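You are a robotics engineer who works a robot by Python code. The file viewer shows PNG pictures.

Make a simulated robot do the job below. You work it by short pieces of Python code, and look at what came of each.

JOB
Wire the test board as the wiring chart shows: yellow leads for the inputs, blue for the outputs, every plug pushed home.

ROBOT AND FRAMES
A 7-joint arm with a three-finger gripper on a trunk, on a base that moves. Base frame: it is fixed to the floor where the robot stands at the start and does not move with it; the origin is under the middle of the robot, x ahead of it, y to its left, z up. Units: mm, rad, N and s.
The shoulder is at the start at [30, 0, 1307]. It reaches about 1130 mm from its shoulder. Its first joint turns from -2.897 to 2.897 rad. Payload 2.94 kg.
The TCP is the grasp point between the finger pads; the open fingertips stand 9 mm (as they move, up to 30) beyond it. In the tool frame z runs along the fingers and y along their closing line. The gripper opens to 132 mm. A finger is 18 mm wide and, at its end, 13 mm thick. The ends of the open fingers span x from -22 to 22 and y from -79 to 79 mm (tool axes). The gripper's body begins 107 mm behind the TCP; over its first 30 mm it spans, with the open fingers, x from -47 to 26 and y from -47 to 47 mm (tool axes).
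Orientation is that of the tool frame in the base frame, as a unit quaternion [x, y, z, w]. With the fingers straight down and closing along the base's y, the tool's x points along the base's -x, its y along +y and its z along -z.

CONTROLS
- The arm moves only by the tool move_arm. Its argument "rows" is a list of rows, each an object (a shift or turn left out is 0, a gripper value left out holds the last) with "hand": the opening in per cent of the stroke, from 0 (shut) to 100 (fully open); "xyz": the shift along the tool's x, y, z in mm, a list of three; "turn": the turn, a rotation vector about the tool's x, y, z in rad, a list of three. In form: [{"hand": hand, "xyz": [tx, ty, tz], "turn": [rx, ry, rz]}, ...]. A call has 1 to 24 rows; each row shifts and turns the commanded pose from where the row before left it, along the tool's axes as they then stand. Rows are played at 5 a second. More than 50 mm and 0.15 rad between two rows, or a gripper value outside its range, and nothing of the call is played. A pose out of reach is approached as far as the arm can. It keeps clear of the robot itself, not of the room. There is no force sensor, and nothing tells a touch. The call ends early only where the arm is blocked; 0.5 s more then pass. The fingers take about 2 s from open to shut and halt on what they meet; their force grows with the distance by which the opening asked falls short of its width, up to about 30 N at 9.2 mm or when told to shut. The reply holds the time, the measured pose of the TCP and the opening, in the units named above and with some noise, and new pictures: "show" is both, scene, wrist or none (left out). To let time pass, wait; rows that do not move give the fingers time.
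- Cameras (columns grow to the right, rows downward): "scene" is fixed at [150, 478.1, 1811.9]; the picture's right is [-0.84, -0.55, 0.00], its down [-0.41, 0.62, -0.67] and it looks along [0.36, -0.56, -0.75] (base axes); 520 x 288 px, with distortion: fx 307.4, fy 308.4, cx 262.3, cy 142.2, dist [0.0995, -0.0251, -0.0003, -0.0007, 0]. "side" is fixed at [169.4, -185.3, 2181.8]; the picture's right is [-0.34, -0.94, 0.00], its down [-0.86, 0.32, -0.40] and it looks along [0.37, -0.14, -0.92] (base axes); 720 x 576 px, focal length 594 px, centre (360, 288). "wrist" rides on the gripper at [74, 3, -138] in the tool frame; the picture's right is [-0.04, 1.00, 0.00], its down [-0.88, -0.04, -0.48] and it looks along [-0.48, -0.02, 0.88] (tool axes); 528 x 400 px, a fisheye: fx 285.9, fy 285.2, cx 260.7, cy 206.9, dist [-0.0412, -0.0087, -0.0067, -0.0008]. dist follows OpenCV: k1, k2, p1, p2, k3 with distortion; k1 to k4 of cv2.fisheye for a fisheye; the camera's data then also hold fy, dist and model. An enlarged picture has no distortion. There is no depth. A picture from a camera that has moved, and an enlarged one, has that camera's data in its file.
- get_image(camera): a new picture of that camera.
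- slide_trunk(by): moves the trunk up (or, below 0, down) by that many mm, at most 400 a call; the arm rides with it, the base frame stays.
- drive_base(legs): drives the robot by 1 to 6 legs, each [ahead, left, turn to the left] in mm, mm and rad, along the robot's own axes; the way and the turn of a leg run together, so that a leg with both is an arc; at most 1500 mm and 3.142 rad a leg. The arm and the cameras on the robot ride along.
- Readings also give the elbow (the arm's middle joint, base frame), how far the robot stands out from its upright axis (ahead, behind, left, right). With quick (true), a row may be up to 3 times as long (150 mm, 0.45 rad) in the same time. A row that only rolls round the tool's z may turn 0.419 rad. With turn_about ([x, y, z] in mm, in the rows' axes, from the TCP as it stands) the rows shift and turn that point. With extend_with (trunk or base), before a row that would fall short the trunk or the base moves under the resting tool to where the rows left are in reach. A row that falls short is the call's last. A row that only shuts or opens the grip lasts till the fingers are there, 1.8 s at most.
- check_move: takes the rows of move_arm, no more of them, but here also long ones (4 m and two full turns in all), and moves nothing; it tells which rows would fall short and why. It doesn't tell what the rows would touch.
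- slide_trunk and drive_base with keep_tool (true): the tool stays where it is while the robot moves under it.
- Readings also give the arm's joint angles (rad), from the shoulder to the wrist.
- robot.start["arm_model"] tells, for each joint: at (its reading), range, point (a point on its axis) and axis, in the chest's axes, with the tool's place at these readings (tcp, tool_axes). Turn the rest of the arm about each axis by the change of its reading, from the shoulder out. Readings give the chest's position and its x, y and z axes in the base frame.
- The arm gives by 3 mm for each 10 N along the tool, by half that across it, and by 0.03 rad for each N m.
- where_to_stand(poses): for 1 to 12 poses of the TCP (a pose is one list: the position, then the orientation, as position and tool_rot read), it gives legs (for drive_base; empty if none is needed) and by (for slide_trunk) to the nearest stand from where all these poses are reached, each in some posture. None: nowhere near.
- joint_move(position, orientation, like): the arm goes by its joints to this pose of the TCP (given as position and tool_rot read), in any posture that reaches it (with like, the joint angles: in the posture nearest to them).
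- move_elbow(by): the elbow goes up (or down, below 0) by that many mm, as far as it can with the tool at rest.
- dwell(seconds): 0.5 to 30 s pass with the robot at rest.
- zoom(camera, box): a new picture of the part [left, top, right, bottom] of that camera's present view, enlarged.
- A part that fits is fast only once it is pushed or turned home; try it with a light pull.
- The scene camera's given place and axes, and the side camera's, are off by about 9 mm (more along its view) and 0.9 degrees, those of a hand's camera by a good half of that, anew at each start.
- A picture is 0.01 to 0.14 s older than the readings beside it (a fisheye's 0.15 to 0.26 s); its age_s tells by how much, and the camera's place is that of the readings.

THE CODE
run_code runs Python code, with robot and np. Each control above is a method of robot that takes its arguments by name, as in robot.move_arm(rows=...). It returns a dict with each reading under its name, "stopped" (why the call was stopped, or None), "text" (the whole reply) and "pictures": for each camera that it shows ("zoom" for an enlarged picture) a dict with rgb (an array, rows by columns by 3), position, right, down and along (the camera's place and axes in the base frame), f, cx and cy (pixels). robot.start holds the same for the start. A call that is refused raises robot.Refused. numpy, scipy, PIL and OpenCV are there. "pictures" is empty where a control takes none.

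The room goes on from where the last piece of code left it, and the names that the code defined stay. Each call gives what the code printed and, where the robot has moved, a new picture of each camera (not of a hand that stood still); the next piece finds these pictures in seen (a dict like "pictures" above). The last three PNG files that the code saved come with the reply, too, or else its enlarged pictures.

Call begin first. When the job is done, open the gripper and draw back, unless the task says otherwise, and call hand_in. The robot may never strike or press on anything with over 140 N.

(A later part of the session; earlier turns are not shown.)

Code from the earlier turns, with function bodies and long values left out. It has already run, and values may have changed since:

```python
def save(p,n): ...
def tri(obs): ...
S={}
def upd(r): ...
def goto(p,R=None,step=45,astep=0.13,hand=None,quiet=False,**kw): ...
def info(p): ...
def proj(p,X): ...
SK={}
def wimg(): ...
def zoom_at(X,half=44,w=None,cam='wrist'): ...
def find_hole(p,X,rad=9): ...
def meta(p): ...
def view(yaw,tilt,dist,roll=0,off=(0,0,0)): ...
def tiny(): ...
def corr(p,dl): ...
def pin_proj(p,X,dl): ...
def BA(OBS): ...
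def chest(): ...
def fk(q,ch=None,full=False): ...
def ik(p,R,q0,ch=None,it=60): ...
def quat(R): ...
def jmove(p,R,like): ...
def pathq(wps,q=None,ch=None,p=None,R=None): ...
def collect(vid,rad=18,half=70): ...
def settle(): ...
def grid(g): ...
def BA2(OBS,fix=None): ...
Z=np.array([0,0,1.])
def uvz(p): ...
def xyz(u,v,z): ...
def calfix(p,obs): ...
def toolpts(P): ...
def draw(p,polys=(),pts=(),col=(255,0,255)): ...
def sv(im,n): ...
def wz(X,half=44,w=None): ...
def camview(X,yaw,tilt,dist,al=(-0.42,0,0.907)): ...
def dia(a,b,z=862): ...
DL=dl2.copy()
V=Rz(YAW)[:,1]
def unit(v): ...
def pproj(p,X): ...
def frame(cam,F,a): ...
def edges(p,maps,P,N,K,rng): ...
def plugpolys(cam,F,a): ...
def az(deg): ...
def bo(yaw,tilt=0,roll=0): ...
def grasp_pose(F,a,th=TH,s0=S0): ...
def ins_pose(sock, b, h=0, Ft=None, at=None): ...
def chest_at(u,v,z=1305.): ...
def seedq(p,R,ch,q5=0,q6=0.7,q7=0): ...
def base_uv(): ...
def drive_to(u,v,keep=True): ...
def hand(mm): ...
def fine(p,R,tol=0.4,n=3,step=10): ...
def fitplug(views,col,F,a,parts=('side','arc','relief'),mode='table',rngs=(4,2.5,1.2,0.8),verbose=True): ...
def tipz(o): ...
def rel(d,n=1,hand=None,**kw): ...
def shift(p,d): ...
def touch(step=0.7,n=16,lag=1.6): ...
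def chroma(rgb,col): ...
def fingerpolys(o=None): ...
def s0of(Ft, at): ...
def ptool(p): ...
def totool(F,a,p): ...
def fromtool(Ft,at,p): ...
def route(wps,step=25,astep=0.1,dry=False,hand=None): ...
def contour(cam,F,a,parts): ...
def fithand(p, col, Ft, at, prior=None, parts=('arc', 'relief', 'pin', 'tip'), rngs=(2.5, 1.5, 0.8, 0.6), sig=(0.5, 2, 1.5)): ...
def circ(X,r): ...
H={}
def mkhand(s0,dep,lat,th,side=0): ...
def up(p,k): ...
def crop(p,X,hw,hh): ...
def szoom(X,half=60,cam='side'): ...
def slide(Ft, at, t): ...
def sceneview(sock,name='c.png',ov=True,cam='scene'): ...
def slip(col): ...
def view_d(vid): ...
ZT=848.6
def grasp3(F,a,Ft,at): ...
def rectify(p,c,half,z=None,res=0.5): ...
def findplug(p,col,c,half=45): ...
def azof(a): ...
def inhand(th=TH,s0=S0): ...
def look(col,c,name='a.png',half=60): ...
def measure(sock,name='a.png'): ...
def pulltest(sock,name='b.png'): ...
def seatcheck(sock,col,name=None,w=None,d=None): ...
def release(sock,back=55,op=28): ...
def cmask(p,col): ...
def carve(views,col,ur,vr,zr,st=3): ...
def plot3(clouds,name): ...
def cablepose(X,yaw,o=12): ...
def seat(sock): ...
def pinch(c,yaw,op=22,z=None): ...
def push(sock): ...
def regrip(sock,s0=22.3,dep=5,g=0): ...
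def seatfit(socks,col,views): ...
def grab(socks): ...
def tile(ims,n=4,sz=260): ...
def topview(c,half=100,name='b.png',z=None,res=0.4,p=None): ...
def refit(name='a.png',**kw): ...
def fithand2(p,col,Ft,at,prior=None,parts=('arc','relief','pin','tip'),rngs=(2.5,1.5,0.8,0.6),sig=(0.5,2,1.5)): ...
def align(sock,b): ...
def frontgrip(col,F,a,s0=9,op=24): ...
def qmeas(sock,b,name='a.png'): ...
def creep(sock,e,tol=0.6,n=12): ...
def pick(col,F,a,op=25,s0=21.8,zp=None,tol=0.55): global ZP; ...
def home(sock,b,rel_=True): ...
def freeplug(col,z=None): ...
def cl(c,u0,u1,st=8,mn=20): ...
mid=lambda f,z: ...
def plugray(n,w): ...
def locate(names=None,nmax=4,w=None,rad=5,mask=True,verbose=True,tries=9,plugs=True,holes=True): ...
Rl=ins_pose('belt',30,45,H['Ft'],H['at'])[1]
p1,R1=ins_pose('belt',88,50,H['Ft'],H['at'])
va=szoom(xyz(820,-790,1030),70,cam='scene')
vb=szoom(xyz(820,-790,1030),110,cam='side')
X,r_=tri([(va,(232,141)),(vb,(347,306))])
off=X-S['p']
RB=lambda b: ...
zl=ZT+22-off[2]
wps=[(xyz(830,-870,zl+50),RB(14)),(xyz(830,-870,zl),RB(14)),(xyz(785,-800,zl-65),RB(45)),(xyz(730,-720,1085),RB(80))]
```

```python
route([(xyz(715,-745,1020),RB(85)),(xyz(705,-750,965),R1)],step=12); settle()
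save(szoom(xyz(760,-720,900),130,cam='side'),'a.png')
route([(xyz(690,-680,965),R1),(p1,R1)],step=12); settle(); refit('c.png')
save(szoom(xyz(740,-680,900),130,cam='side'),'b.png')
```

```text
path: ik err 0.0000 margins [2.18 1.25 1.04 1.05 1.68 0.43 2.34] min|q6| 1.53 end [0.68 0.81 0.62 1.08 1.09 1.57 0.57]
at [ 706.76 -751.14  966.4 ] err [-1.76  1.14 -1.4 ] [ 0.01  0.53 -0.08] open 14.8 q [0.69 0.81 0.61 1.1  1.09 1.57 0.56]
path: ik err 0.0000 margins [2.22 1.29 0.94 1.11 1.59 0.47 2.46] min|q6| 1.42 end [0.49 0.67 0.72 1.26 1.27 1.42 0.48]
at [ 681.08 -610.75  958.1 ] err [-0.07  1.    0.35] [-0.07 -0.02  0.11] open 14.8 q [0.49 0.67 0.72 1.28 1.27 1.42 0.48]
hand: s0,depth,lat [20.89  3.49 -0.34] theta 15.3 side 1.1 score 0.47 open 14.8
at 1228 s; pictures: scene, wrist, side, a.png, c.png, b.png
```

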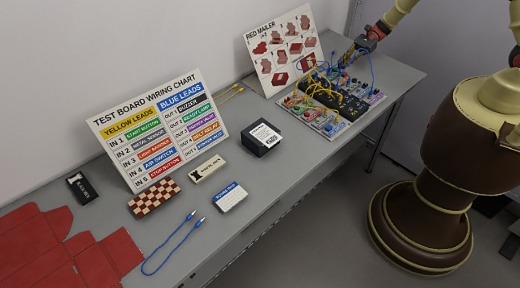

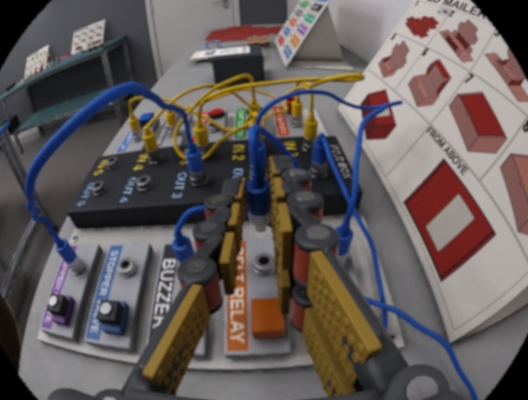

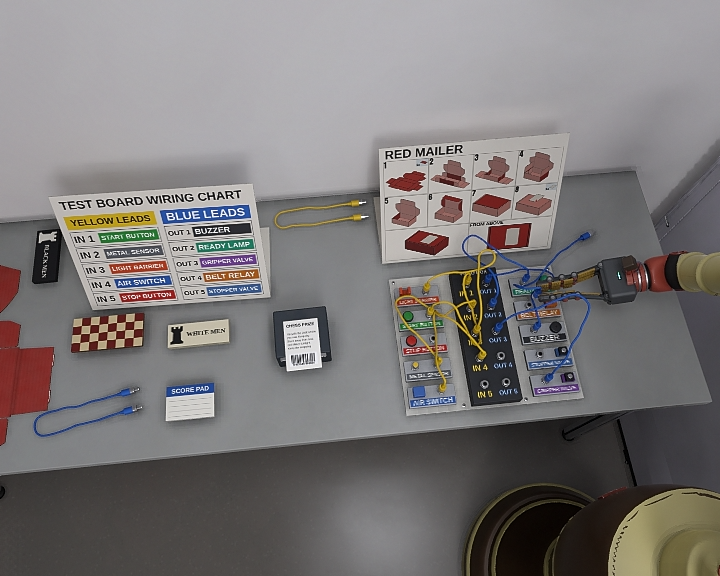

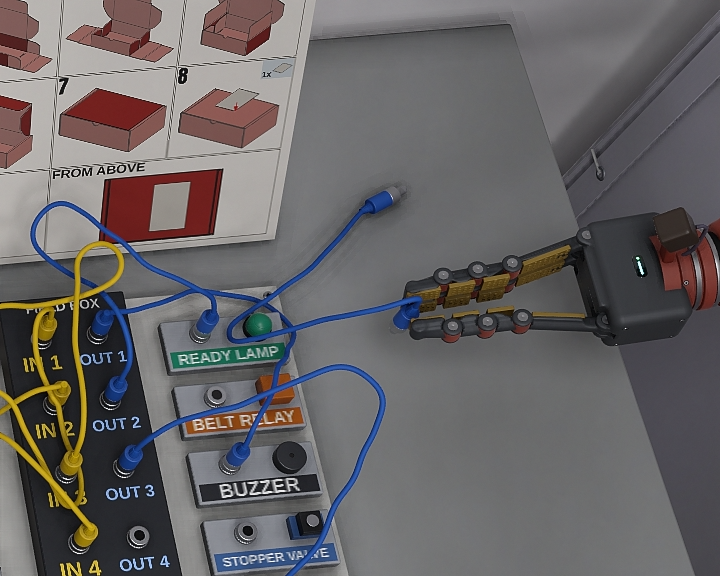

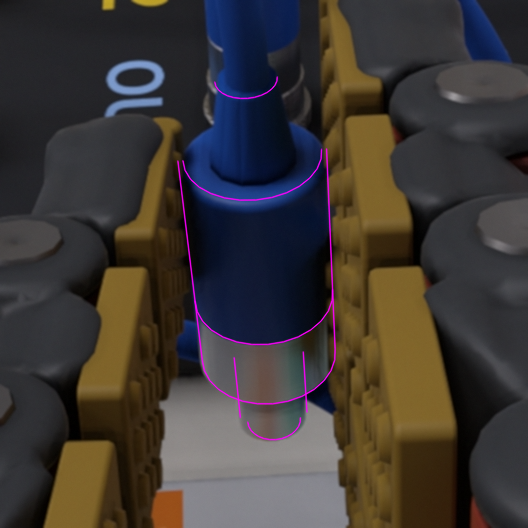

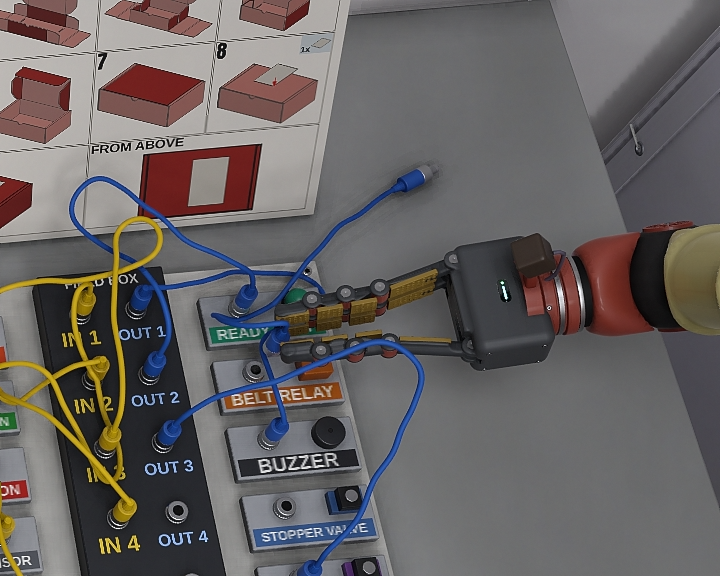

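```python
save(szoom(xyz(683,-584,915),28,cam='scene'),'a.png')
p2,R2=ins_pose('belt',88,30,H['Ft'],H['at']); goto(p2,R2,step=6,quiet=True); settle()
save(szoom(xyz(683,-584,905),28,cam='scene'),'b.png'); save(wz(SK['belt']+Z*15,90),'c.png')
```

```text
at 1231 s; pictures: scene, wrist, side, a.png, b.png, c.png
```

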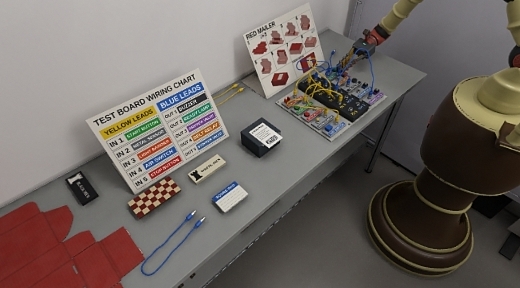

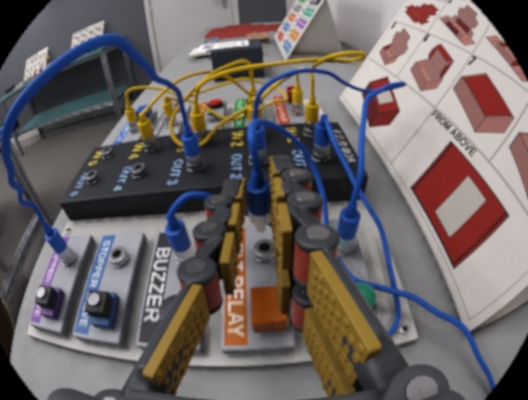

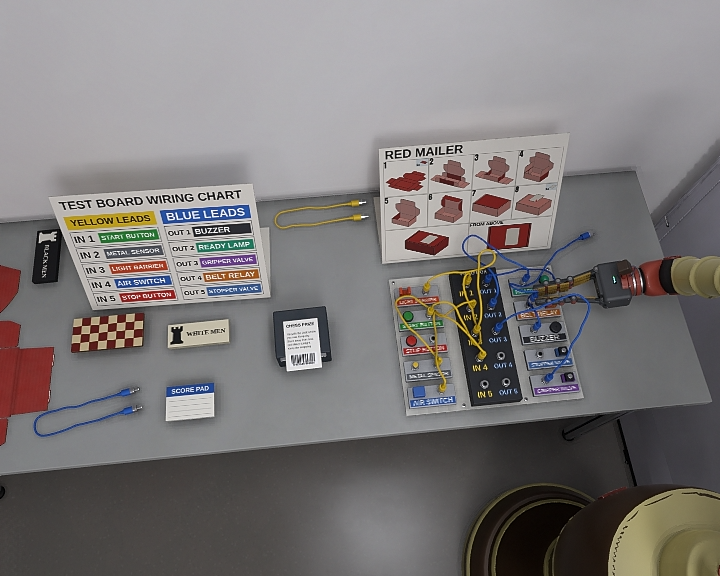

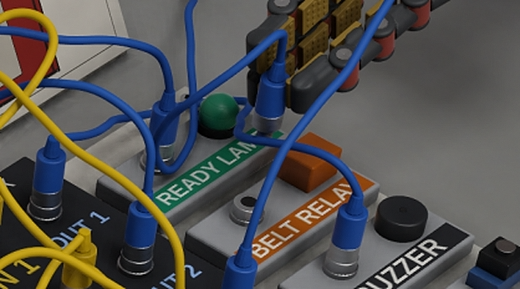

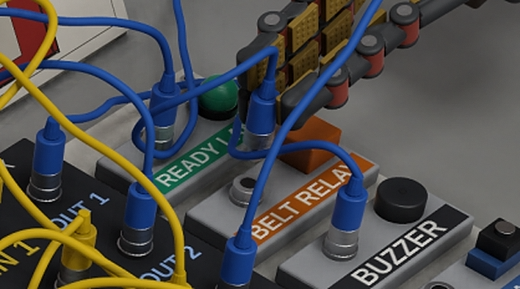

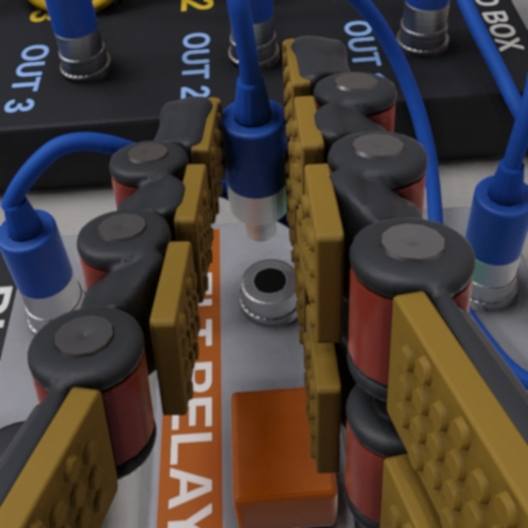

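```python
f=az(88); goto(p2-f*62+Z*3,R2,step=8,quiet=True); settle()
save(szoom(xyz(683,-604,905),28,cam='scene'),'a.png')
goto(p2-f*62-Z*2,R2,step=8,quiet=True); goto(p2-Z*2,R2,step=8,quiet=True); settle()
save(szoom(xyz(683,-584,905),28,cam='scene'),'b.png'); save(wz(SK['belt']+Z*15,90),'c.png')
```

```text
at 1236 s; pictures: scene, wrist, side, a.png, b.png, c.png
```

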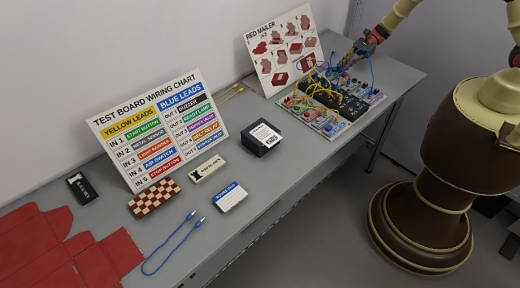

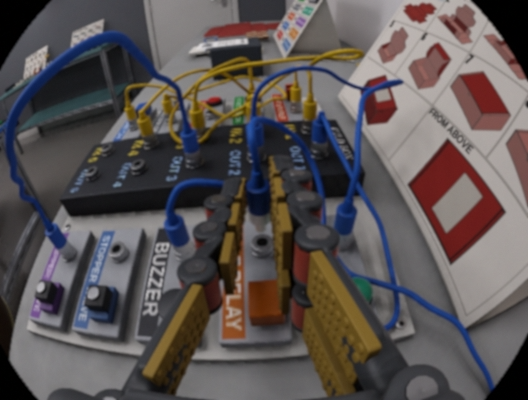

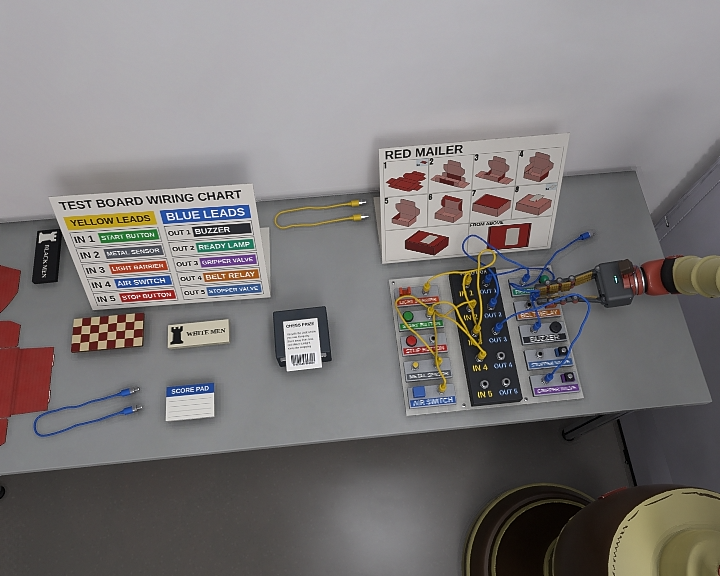

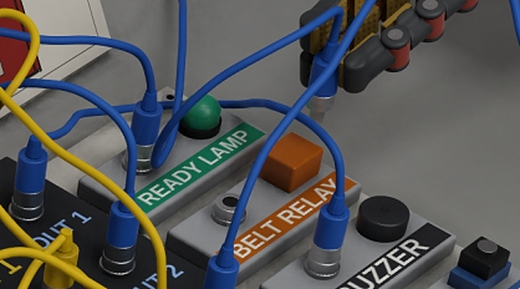

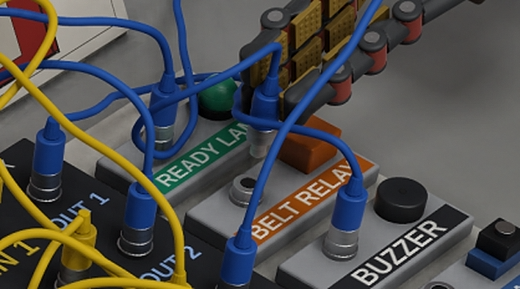

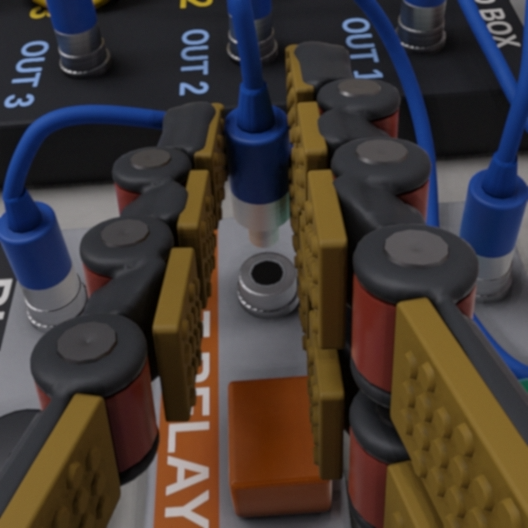

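```python
refit(None); e=align('belt',88)
save(szoom(xyz(683,-584,900),22,cam='scene'),'b.png')
if H['ok']: print(home('belt',88))
save(szoom(xyz(683,-584,900),22,cam='scene'),'a.png')
```

```text
hand: s0,depth,lat [20.61  3.5  -0.24] theta 11.9 side 0.2 score 0.86 open 14.8
  tip-socket [-2.02 -0.9   9.24] axis [ 0.  0. -1.] corr [ 0.64 -0.53 -1.11] ['belt', 'stopper', 'out4', 'ready', 0.1] slip 0.00 open 14.8
  tip-socket [-0.22  1.07  2.79] axis [ 0.  0. -1.] corr [ 0.27 -0.27  0.55] ['stopper', 'ready', 'out4', 'buzzer', 0.34] slip 0.00 open 14.8
  tip-socket [0.12 0.68 1.08] axis [ 0.  0. -1.] corr [ 0.79 -1.73 -0.83] ['stopper', 'ready', 'out4', 'buzzer', 0.3] slip 0.00 open 14.8
  tip-socket [-0.18 -0.27  1.16] axis [ 0.  0. -1.] corr [-2.01 -1.33 -0.78] ['stopper', 'ready', 'out4', 'buzzer', 0.4] slip 0.00 open 14.8
centred
cmd -3.5 depth 0.39 fwd 0.01 side 0.12 tilt 0.81 slip -0.00 open 14.8 ['stopper', 'ready', 'in5', 'buzzer', 0.18]
cmd -6.0 depth -0.04 fwd -0.13 side -0.75 tilt 1.17 slip -0.21 open 14.8 ['stopper', 'ready', 'in5', 'buzzer', 0.35]
NOT ENTERED
False
at 1243 s; pictures: scene, wrist, side, b.png, a.png
```

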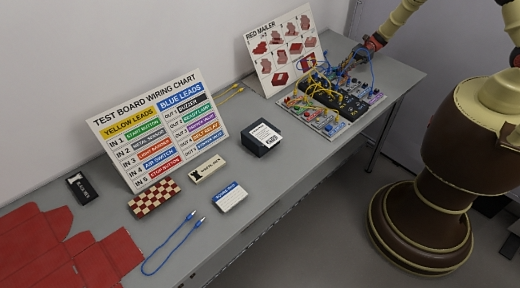

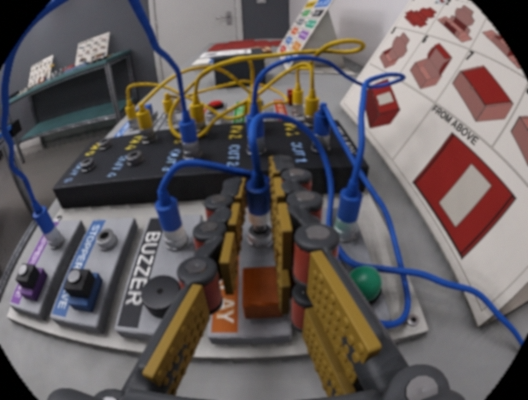

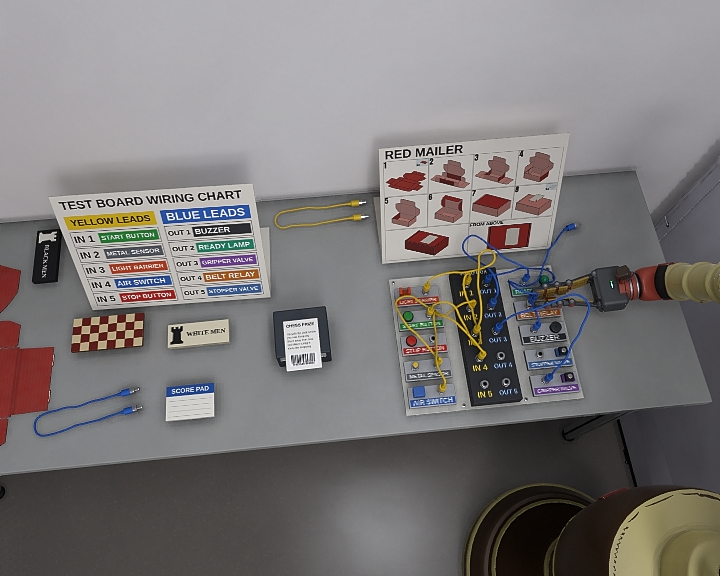

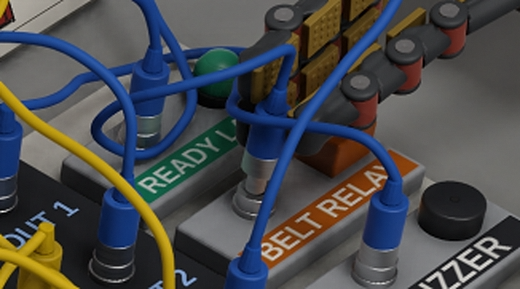

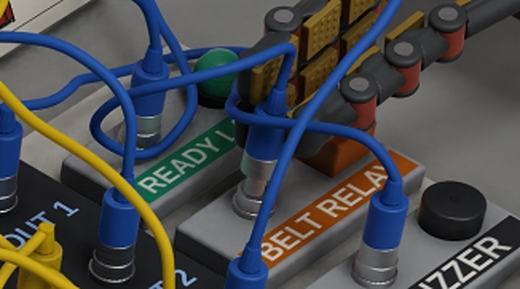

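```python
rel(Z*14,3); settle()
H['Ft'],H['at']=mkhand(20.9,3.5,-0.3,15.2,0.6)
w=corr(wimg(),DL); F,a=fromtool(H['Ft'],H['at'],w); b=wz(F-a*8,44,w); F,a=fromtool(H['Ft'],H['at'],b); sv(draw(b,plugpolys(b['position'],F,a)),'a.png'); save(b,'c.png')
refit('b.png',parts=('arc','pin','tip'))
```

```text
hand: s0,depth,lat [20.36  3.51 -0.31] theta 11.8 side -0.8 score 1.18 open 14.8
at 1245 s; pictures: scene, wrist, side, a.png, c.png, b.png
```

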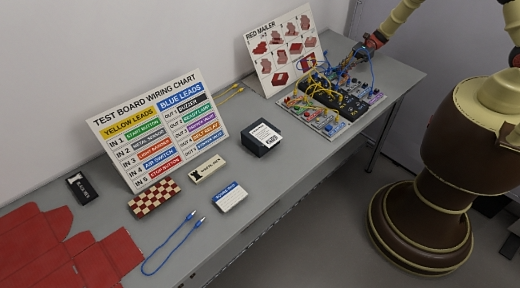

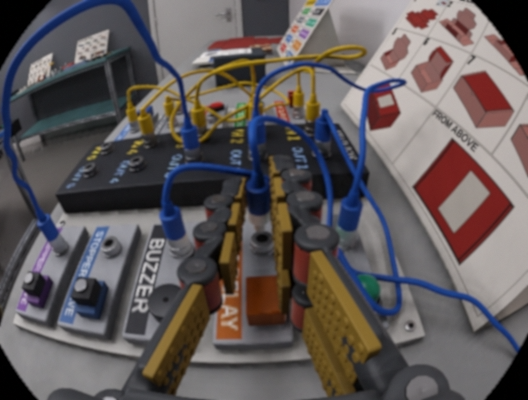

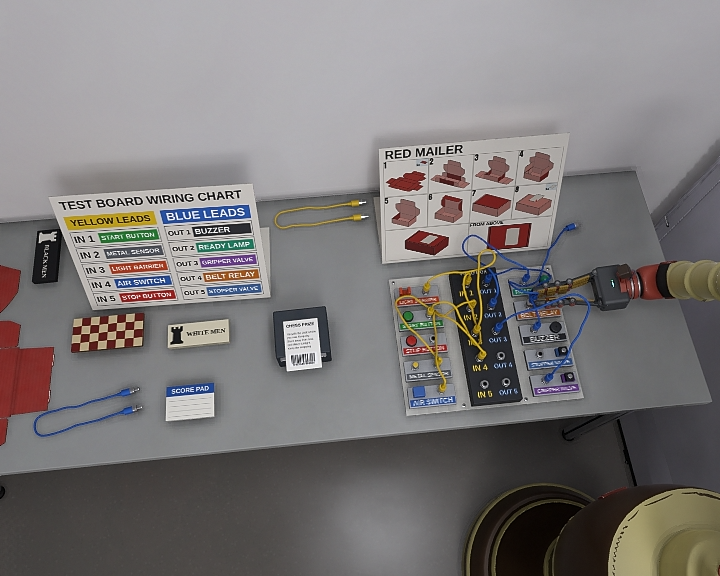

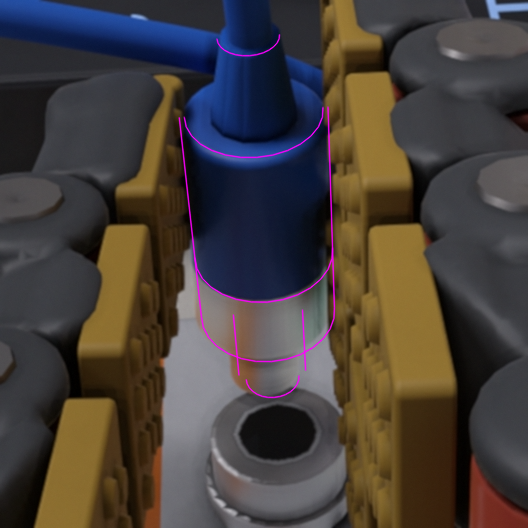

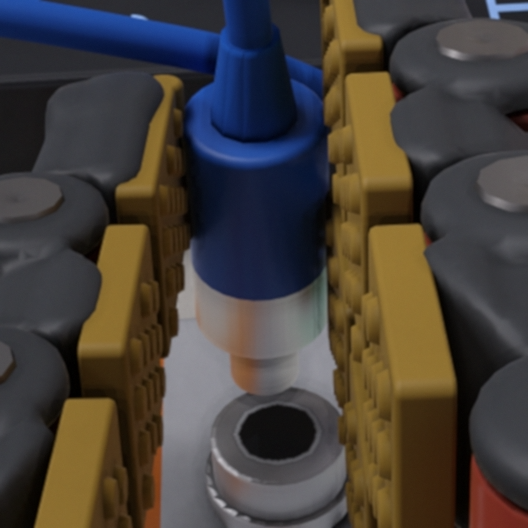

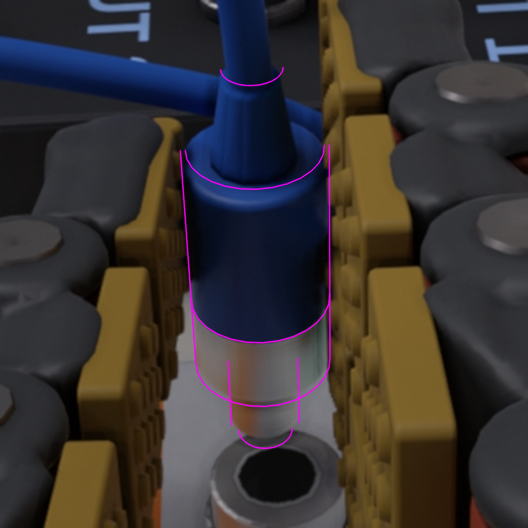

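```python
H['Ft'],H['at']=mkhand(20.8,3.5,-0.35,15.3,-0.4)
e=align('belt',88); import shutil; shutil.copy('a.png','b.png')
if H['ok']: print(home('belt',88))
```

```text
tip-socket [-0.35 -0.38  9.61] axis [-0. -0. -1.] corr [-1.02 -0.86 -0.41] ['belt', 'stopper', 'out4', 'ready', 0.06] slip -0.25 open 14.8
  tip-socket [-0.01 -0.05  2.64] axis [-0.  0. -1.] corr [-1.4  -0.43 -0.28] ['stopper', 'ready', 'out4', 'buzzer', 0.28] slip -0.25 open 14.8
  tip-socket [ 0.02 -0.82  1.07] axis [-0. -0. -1.] corr [-0.67 -0.43 -0.89] ['stopper', 'ready', 'out4', 'buzzer', 0.28] slip -0.25 open 14.8
  tip-socket [-0.21 -0.14  1.15] axis [-0. -0. -1.] corr [ 0.58 -1.63  0.46] ['stopper', 'ready', 'out4', 'buzzer', 0.25] slip -0.25 open 14.8
centred
cmd -3.5 depth -2.51 fwd -0.41 side -0.32 tilt 0.12 slip -0.10 open 14.8 ['stopper', 'ready', 'out4', 'buzzer', 0.3]
cmd -11.0 depth -6.74 fwd -0.37 side -0.60 tilt 0.65 slip -0.13 open 14.8 ['stopper', 'ready', 'out4', 'buzzer', 0.26]
cmd -16.0 depth -10.70 fwd -0.25 side -0.57 tilt 0.74 slip -0.17 open 14.8 ['stopper', 'ready', 'in5', 'buzzer', 0.32]
belt collar gap -0.14 ['stopper', 'ready', 'out4', 'buzzer', 0.23]
True
at 1257 s; pictures: scene, wrist, side, b.png, a.png, c.png
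```

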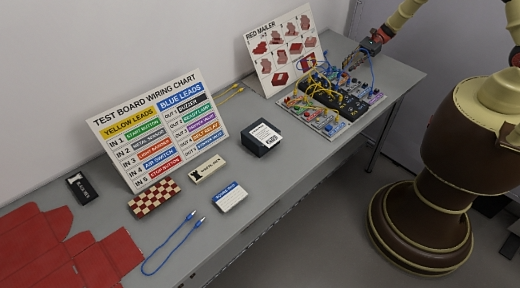

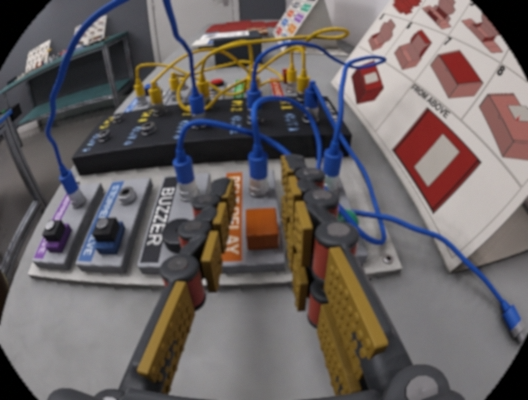

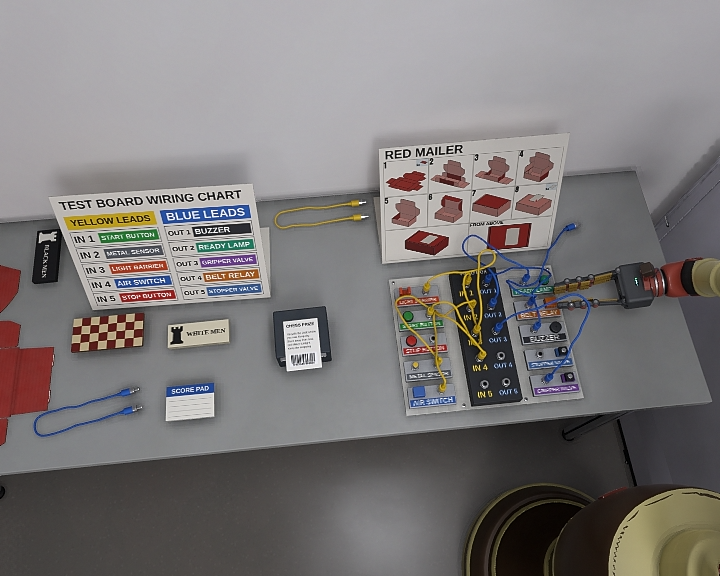

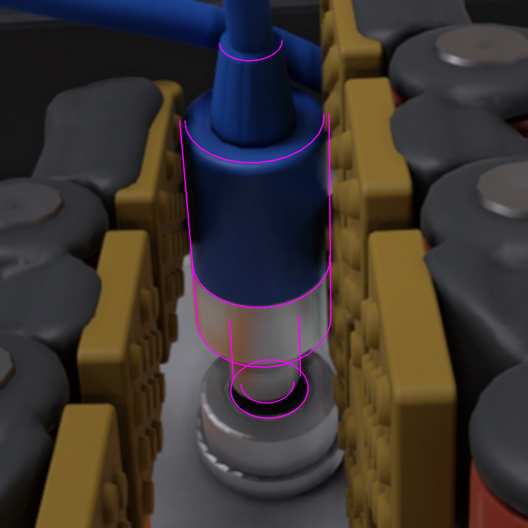

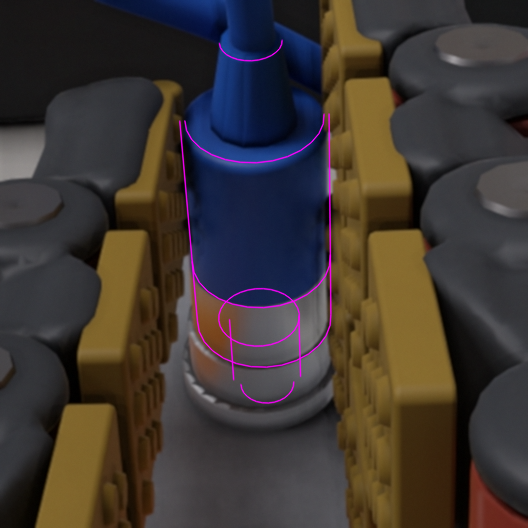

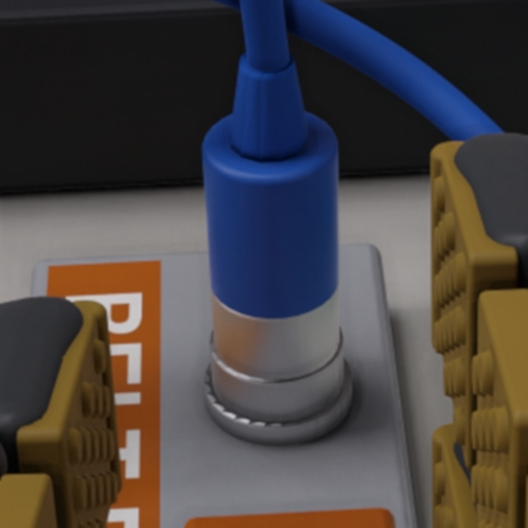

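```python
route([(S['p']-az(88)*45+Z*15,S['R']),(xyz(720,-740,1030),bo(-85,-65)),(xyz(800,-760,1060),bo(-60,-25)),(xyz(870,-760,985),bo(-45,5))],hand=hand(28)); settle()
topview((830,-720),110,'b.png')
F,a=look('b',(875,-755)); print(uvz(F),azof(a))
```

```text
path: ik err 0.0000 margins [2.22 1.28 0.79 0.81 1.72 0.45 2.2 ] min|q6| 1.02 end [ 0.27  0.75  0.44  0.87 -0.07  1.02  0.8 ]
at [ 871.85 -759.14  986.7 ] err [-1.85 -0.86 -1.7 ] [ 0.23 -0.38  0.13] open 27.7 q [ 0.27  0.75  0.42  0.88 -0.08  1.02  0.81]
fit [ 893.44 -756.47  856.  ] az -73.5 el 0.0 n 44 med res 0.03
[ 893.44 -756.47  856.  ] -73.50235064715231
at 1263 s; pictures: scene, wrist, side, b.png, a.png
```

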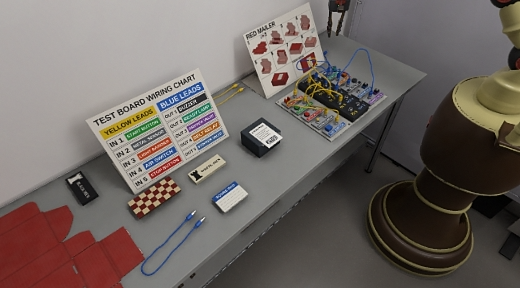

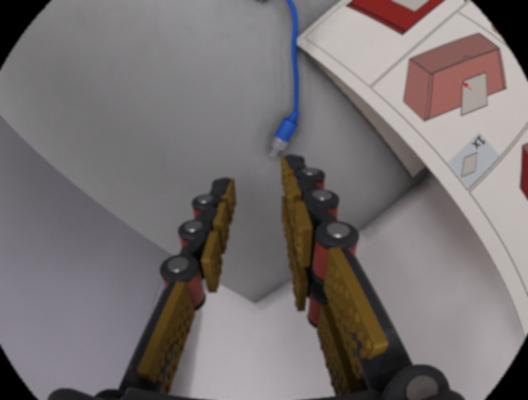

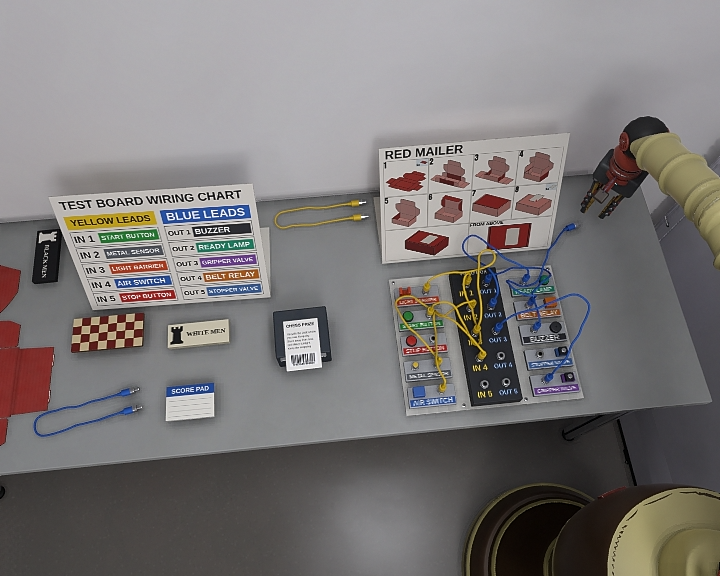

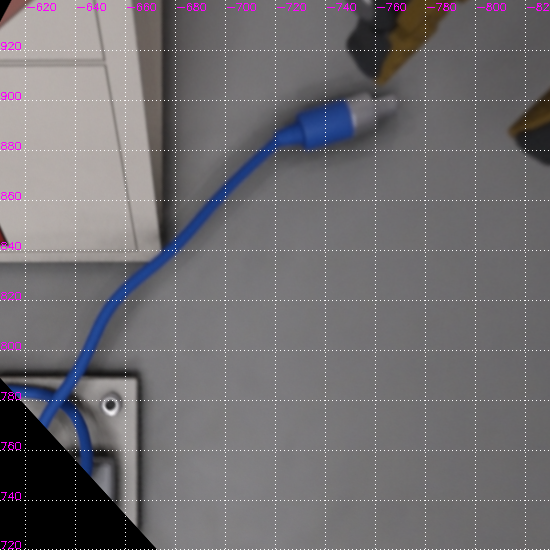

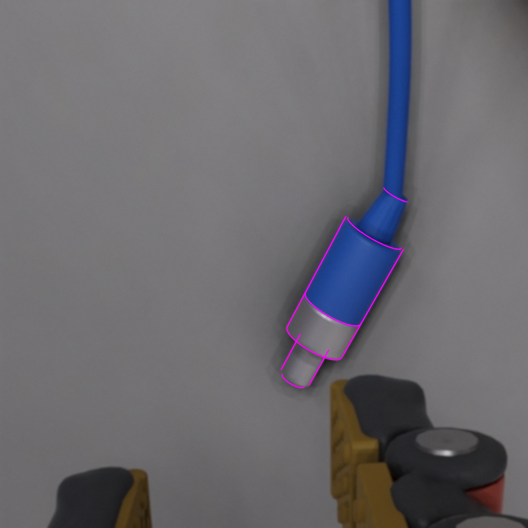

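```python
C=F-a*19; R=bo(azof(a)+180,15); Ft,at=inhand(15,21.5); Ct=Ft-at*21.5; p=C-R@Ct; print(uvz(p))
wps=[(xyz(860,-800,1020),bo(-20,0)),(xyz(860,-800,1020),bo(60,0)),(p+Z*60-V*20,R),(p+Z*25,R)]
route(wps,hand=hand(25)); settle(); save(wz(C,60),'a.png'); save(szoom(xyz(880,-720,930),50,cam='scene'),'b.png')
```

```text
[ 892.03 -746.41  883.61]
path: ik err 0.0000 margins [2.48 0.95 0.72 0.56 2.61 0.7  0.94] min|q6| 1.05 end [ 0.35  1.11  0.28  0.6   0.26  1.26 -2.06]
at [ 891.75 -746.07  908.5 ] err [ 0.28 -0.34  0.11] [-0.2   0.05  0.04] open 24.7 q [ 0.35  1.09  0.28  0.63  0.26  1.25 -2.06]
at 1270 s; pictures: scene, wrist, side, a.png, b.png
```

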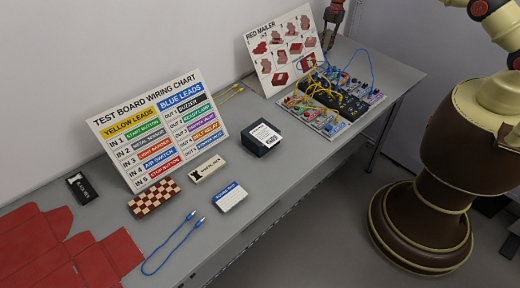

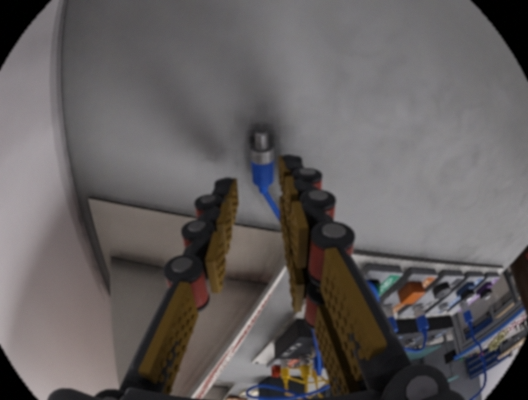

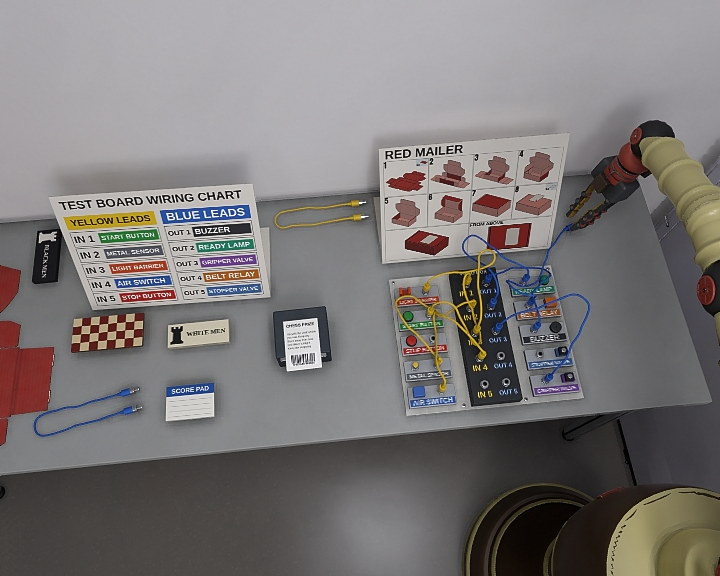

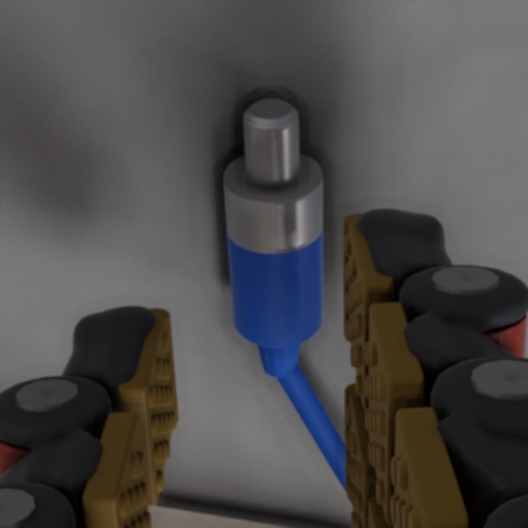

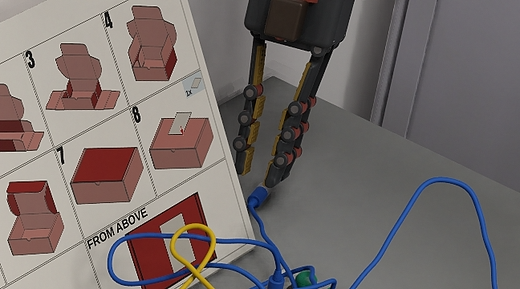

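```python
rel(-Z*24.5,4); settle(); upd(robot.move_arm(rows=[{'hand':0}])); settle(); print(S['o'],uvz(S['p']))
z0=p[2]; route([(p+Z*5-V*15,R),(xyz(800,-800,z0+5),bo(125,15))],step=12); rel(-Z*4,2); settle()
upd(robot.move_arm(rows=[{'hand':hand(26)}])); rel(Z*70,4)
route([(xyz(800,-800,1020),bo(60,0)),(xyz(800,-800,1020),bo(-20,0)),(xyz(795,-795,985),bo(-55,5))]); settle(); topview((780,-740),110,'b.png')
F,a=look('b',(795,-793)); print(uvz(F),azof(a))
```

```text
15.0 [ 891.27 -745.78  882.9 ]
path: ik err 0.0000 margins [2.44 0.92 0.72 0.56 2.61 0.76 0.54] min|q6| 1.14 end [ 0.42  0.86  0.47  0.87  0.21  1.14 -2.46]
at [ 798.76 -802.16  888.2 ] err [1.24 2.16 0.41] [-0.1   0.28 -0.19] open 15.0 q [ 0.42  0.85  0.47  0.88  0.21  1.13 -2.46]
path: ik err 0.0000 margins [2.44 1.3  0.89 0.89 2.66 0.82 0.64] min|q6| 0.89 end [ 0.32  0.53  0.54  1.12 -0.09  0.89  0.94]
at [ 795.42 -795.06  984.8 ] err [-0.42  0.06  0.2 ] [ 0.28 -0.04  0.02] open 25.7 q [ 0.32  0.52  0.53  1.14 -0.09  0.9   0.95]
fit [ 803.27 -810.42  856.  ] az -80.8 el 0.0 n 44 med res 0.09
[ 803.27 -810.42  856.  ] -80.80457483111937
at 1288 s; pictures: scene, wrist, side, b.png, a.png
```

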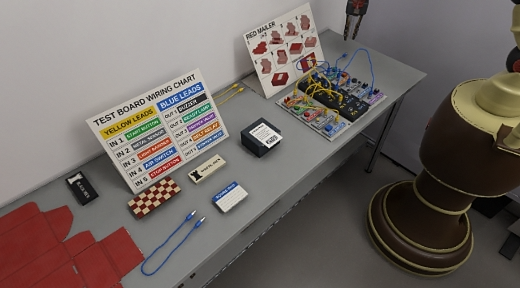

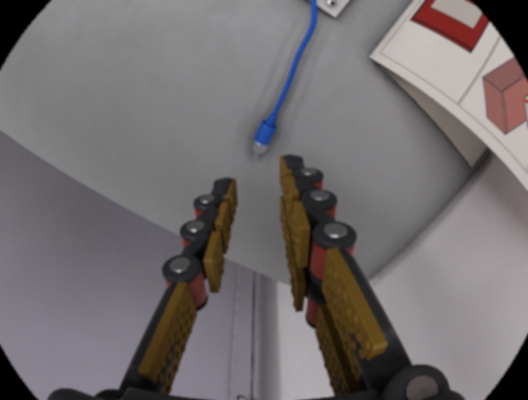

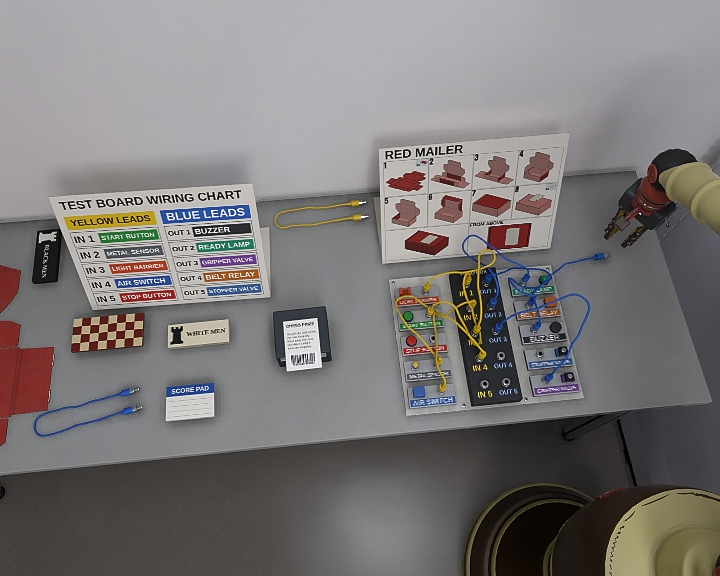

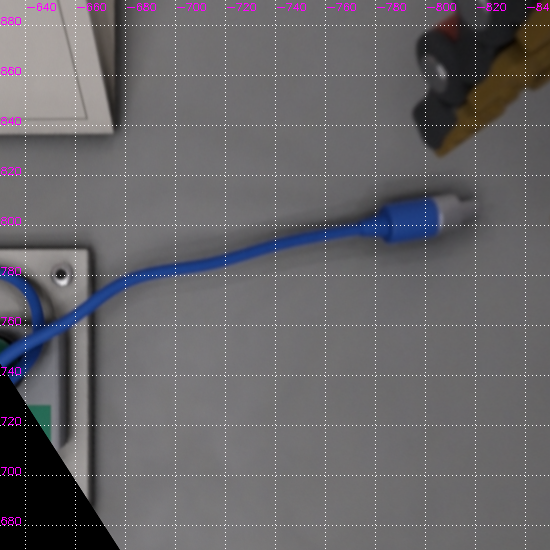

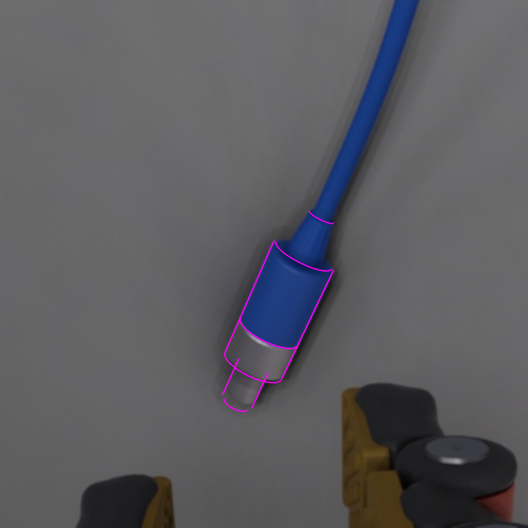

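```python
pick('b',F,a); HF=(H['Ft'].copy(),H['at'].copy())
wps=[(xyz(795,-760,1000),bo(-70,10)),(xyz(785,-670,1110),bo(-20,0)),(xyz(745,-560,1160),bo(50,0)),(xyz(680,-510,1170),bo(100,-10))]
route(wps,step=20); settle(); save(szoom(xyz(700,-560,1000),70,cam='scene'),'a.png')
```

```text
path: ik err 0.0000 margins [2.56 1.44 0.99 1.05 2.51 1.13 1.34] min|q6| 0.84 end [ 0.23  0.62  0.58  1.08 -0.35  0.85  1.66]
at [ 797.13 -779.36  913.  ] err [-0.25 -0.94  0.61] [-0.18  0.37  0.28] open 24.8 q [ 0.23  0.62  0.59  1.09 -0.35  0.83  1.68]
before closing [23.37  1.9   1.49] z 883.9
before closing [21.08  1.91  0.11] z 883.7
before closing [22.    1.9  -0.35] z 883.5
hand: s0,depth,lat [21.64  3.5  -0.23] theta 14.8 side 1.3 score 1.35 open 14.9
path: ik err 0.0000 margins [2.63 1.49 0.85 1.07 2.59 0.78 1.52] min|q6| 0.86 end [-0.18  0.28  0.42  1.26 -0.18  1.22 -1.25]
at [ 680.49 -508.79 1168.1 ] err [-0.49 -1.21  1.9 ] [ 0.3  -0.15  0.71] open 14.9 q [-0.18  0.28  0.41  1.27 -0.18  1.23 -1.24]
at 1310 s; pictures: scene, wrist, side, b.png, a.png
```

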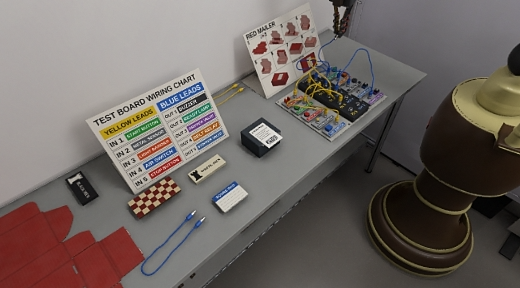

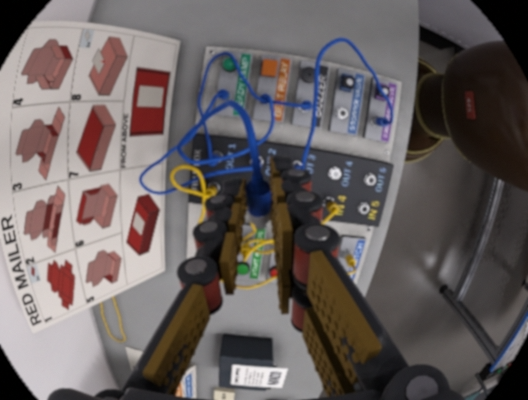

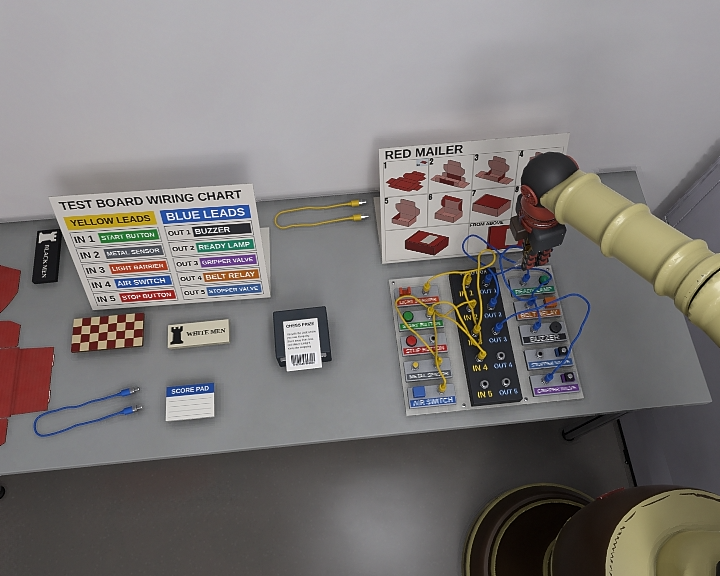

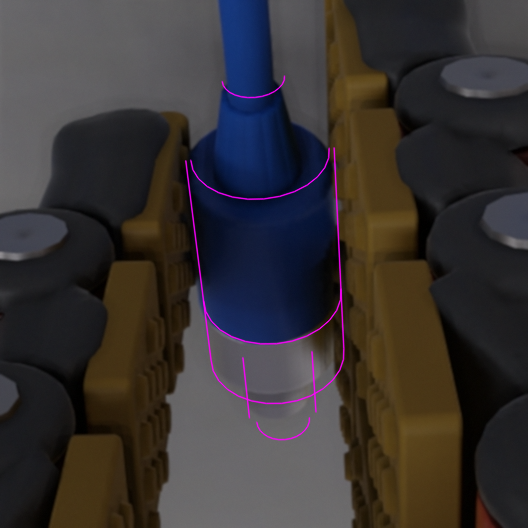

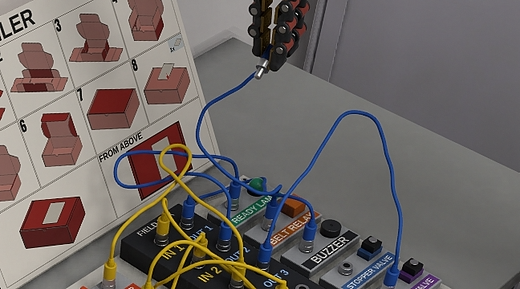

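```python
w=corr(wimg(),DL); F,a=fromtool(*HF,w); b=wz(F-a*14,44,w); save(b,'c.png')
for th in (15,22,28):
    r=fithand2(b,'b',*mkhand(21.6,3.5,-0.3,th,0),prior=(3.5,mkhand(21.6,3.5,-0.3,th,0)[1]),sig=(1.0,6,1.0))
    print(th,s0of(r[0],r[1]),np.degrees(np.arctan2(r[1][2],-r[1][0])),np.degrees(r[1][1]),r[2])
F,a=fromtool(r[0],r[1],b); sv(draw(b,plugpolys(b['position'],F,a)),'a.png')
s2=szoom(F,16,cam='scene'); save(s2,'b.png')
```

```text
15 [21.82  3.5  -0.59] 17.457596708281866 1.1266338000373735 0.7315222611538743
22 [22.39  3.57 -0.12] 22.75563345797896 2.05132498543604 1.1639898958220651
28 [23.53  3.84  0.09] 30.18748364435453 5.027318583242532 1.8163669989103972
at 1310 s; pictures: c.png, a.png, b.png
```

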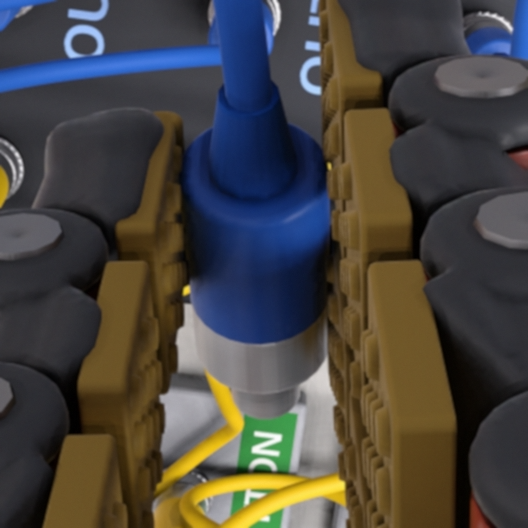

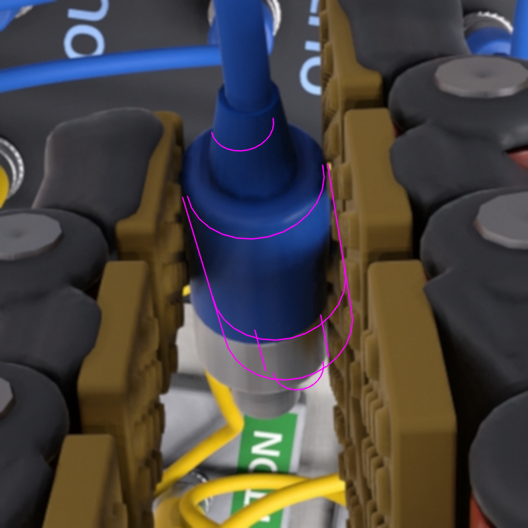

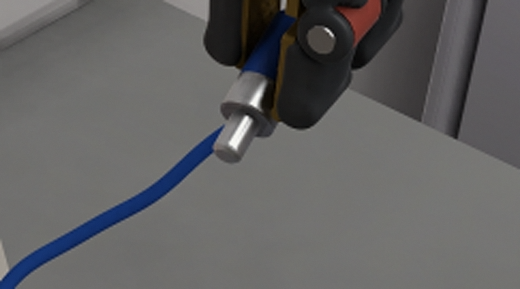

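```python
Rg=bo(-78,15); pg=xyz(790,-785,886)
wps=[(xyz(745,-560,1160),bo(50,0)),(xyz(785,-670,1110),bo(-20,0)),(xyz(792,-770,1000),bo(-70,10)),(pg+Z*20,Rg)]
route(wps,step=20); settle(); rel(Z*(886.5-S['p'][2]),4); settle(); upd(robot.move_arm(rows=[{'hand':hand(27)}])); rel(Z*70,4); settle()
topview((790,-770),70,'c.png',res=0.25)
F,a=look('b',(792,-793)); print(uvz(F),azof(a)); save(szoom(F,22,cam='scene'),'b.png')
```

```text
path: ik err 0.0000 margins [2.61 1.43 0.84 1.07 2.5  0.78 1.38] min|q6| 0.79 end [ 0.24  0.63  0.58  1.11 -0.36  0.79  1.62]
at [ 790.54 -784.74  907.5 ] err [-0.54 -0.26 -1.5 ] [-0.05 -0.02  0.11] open 14.9 q [ 0.24  0.61  0.58  1.13 -0.36  0.79  1.63]
fit [ 794.5  -777.89  856.  ] az -62.9 el 0.0 n 44 med res 0.06
[ 794.5  -777.89  856.  ] -62.86646003355965
at 1324 s; pictures: scene, wrist, side, c.png, a.png, b.png
```

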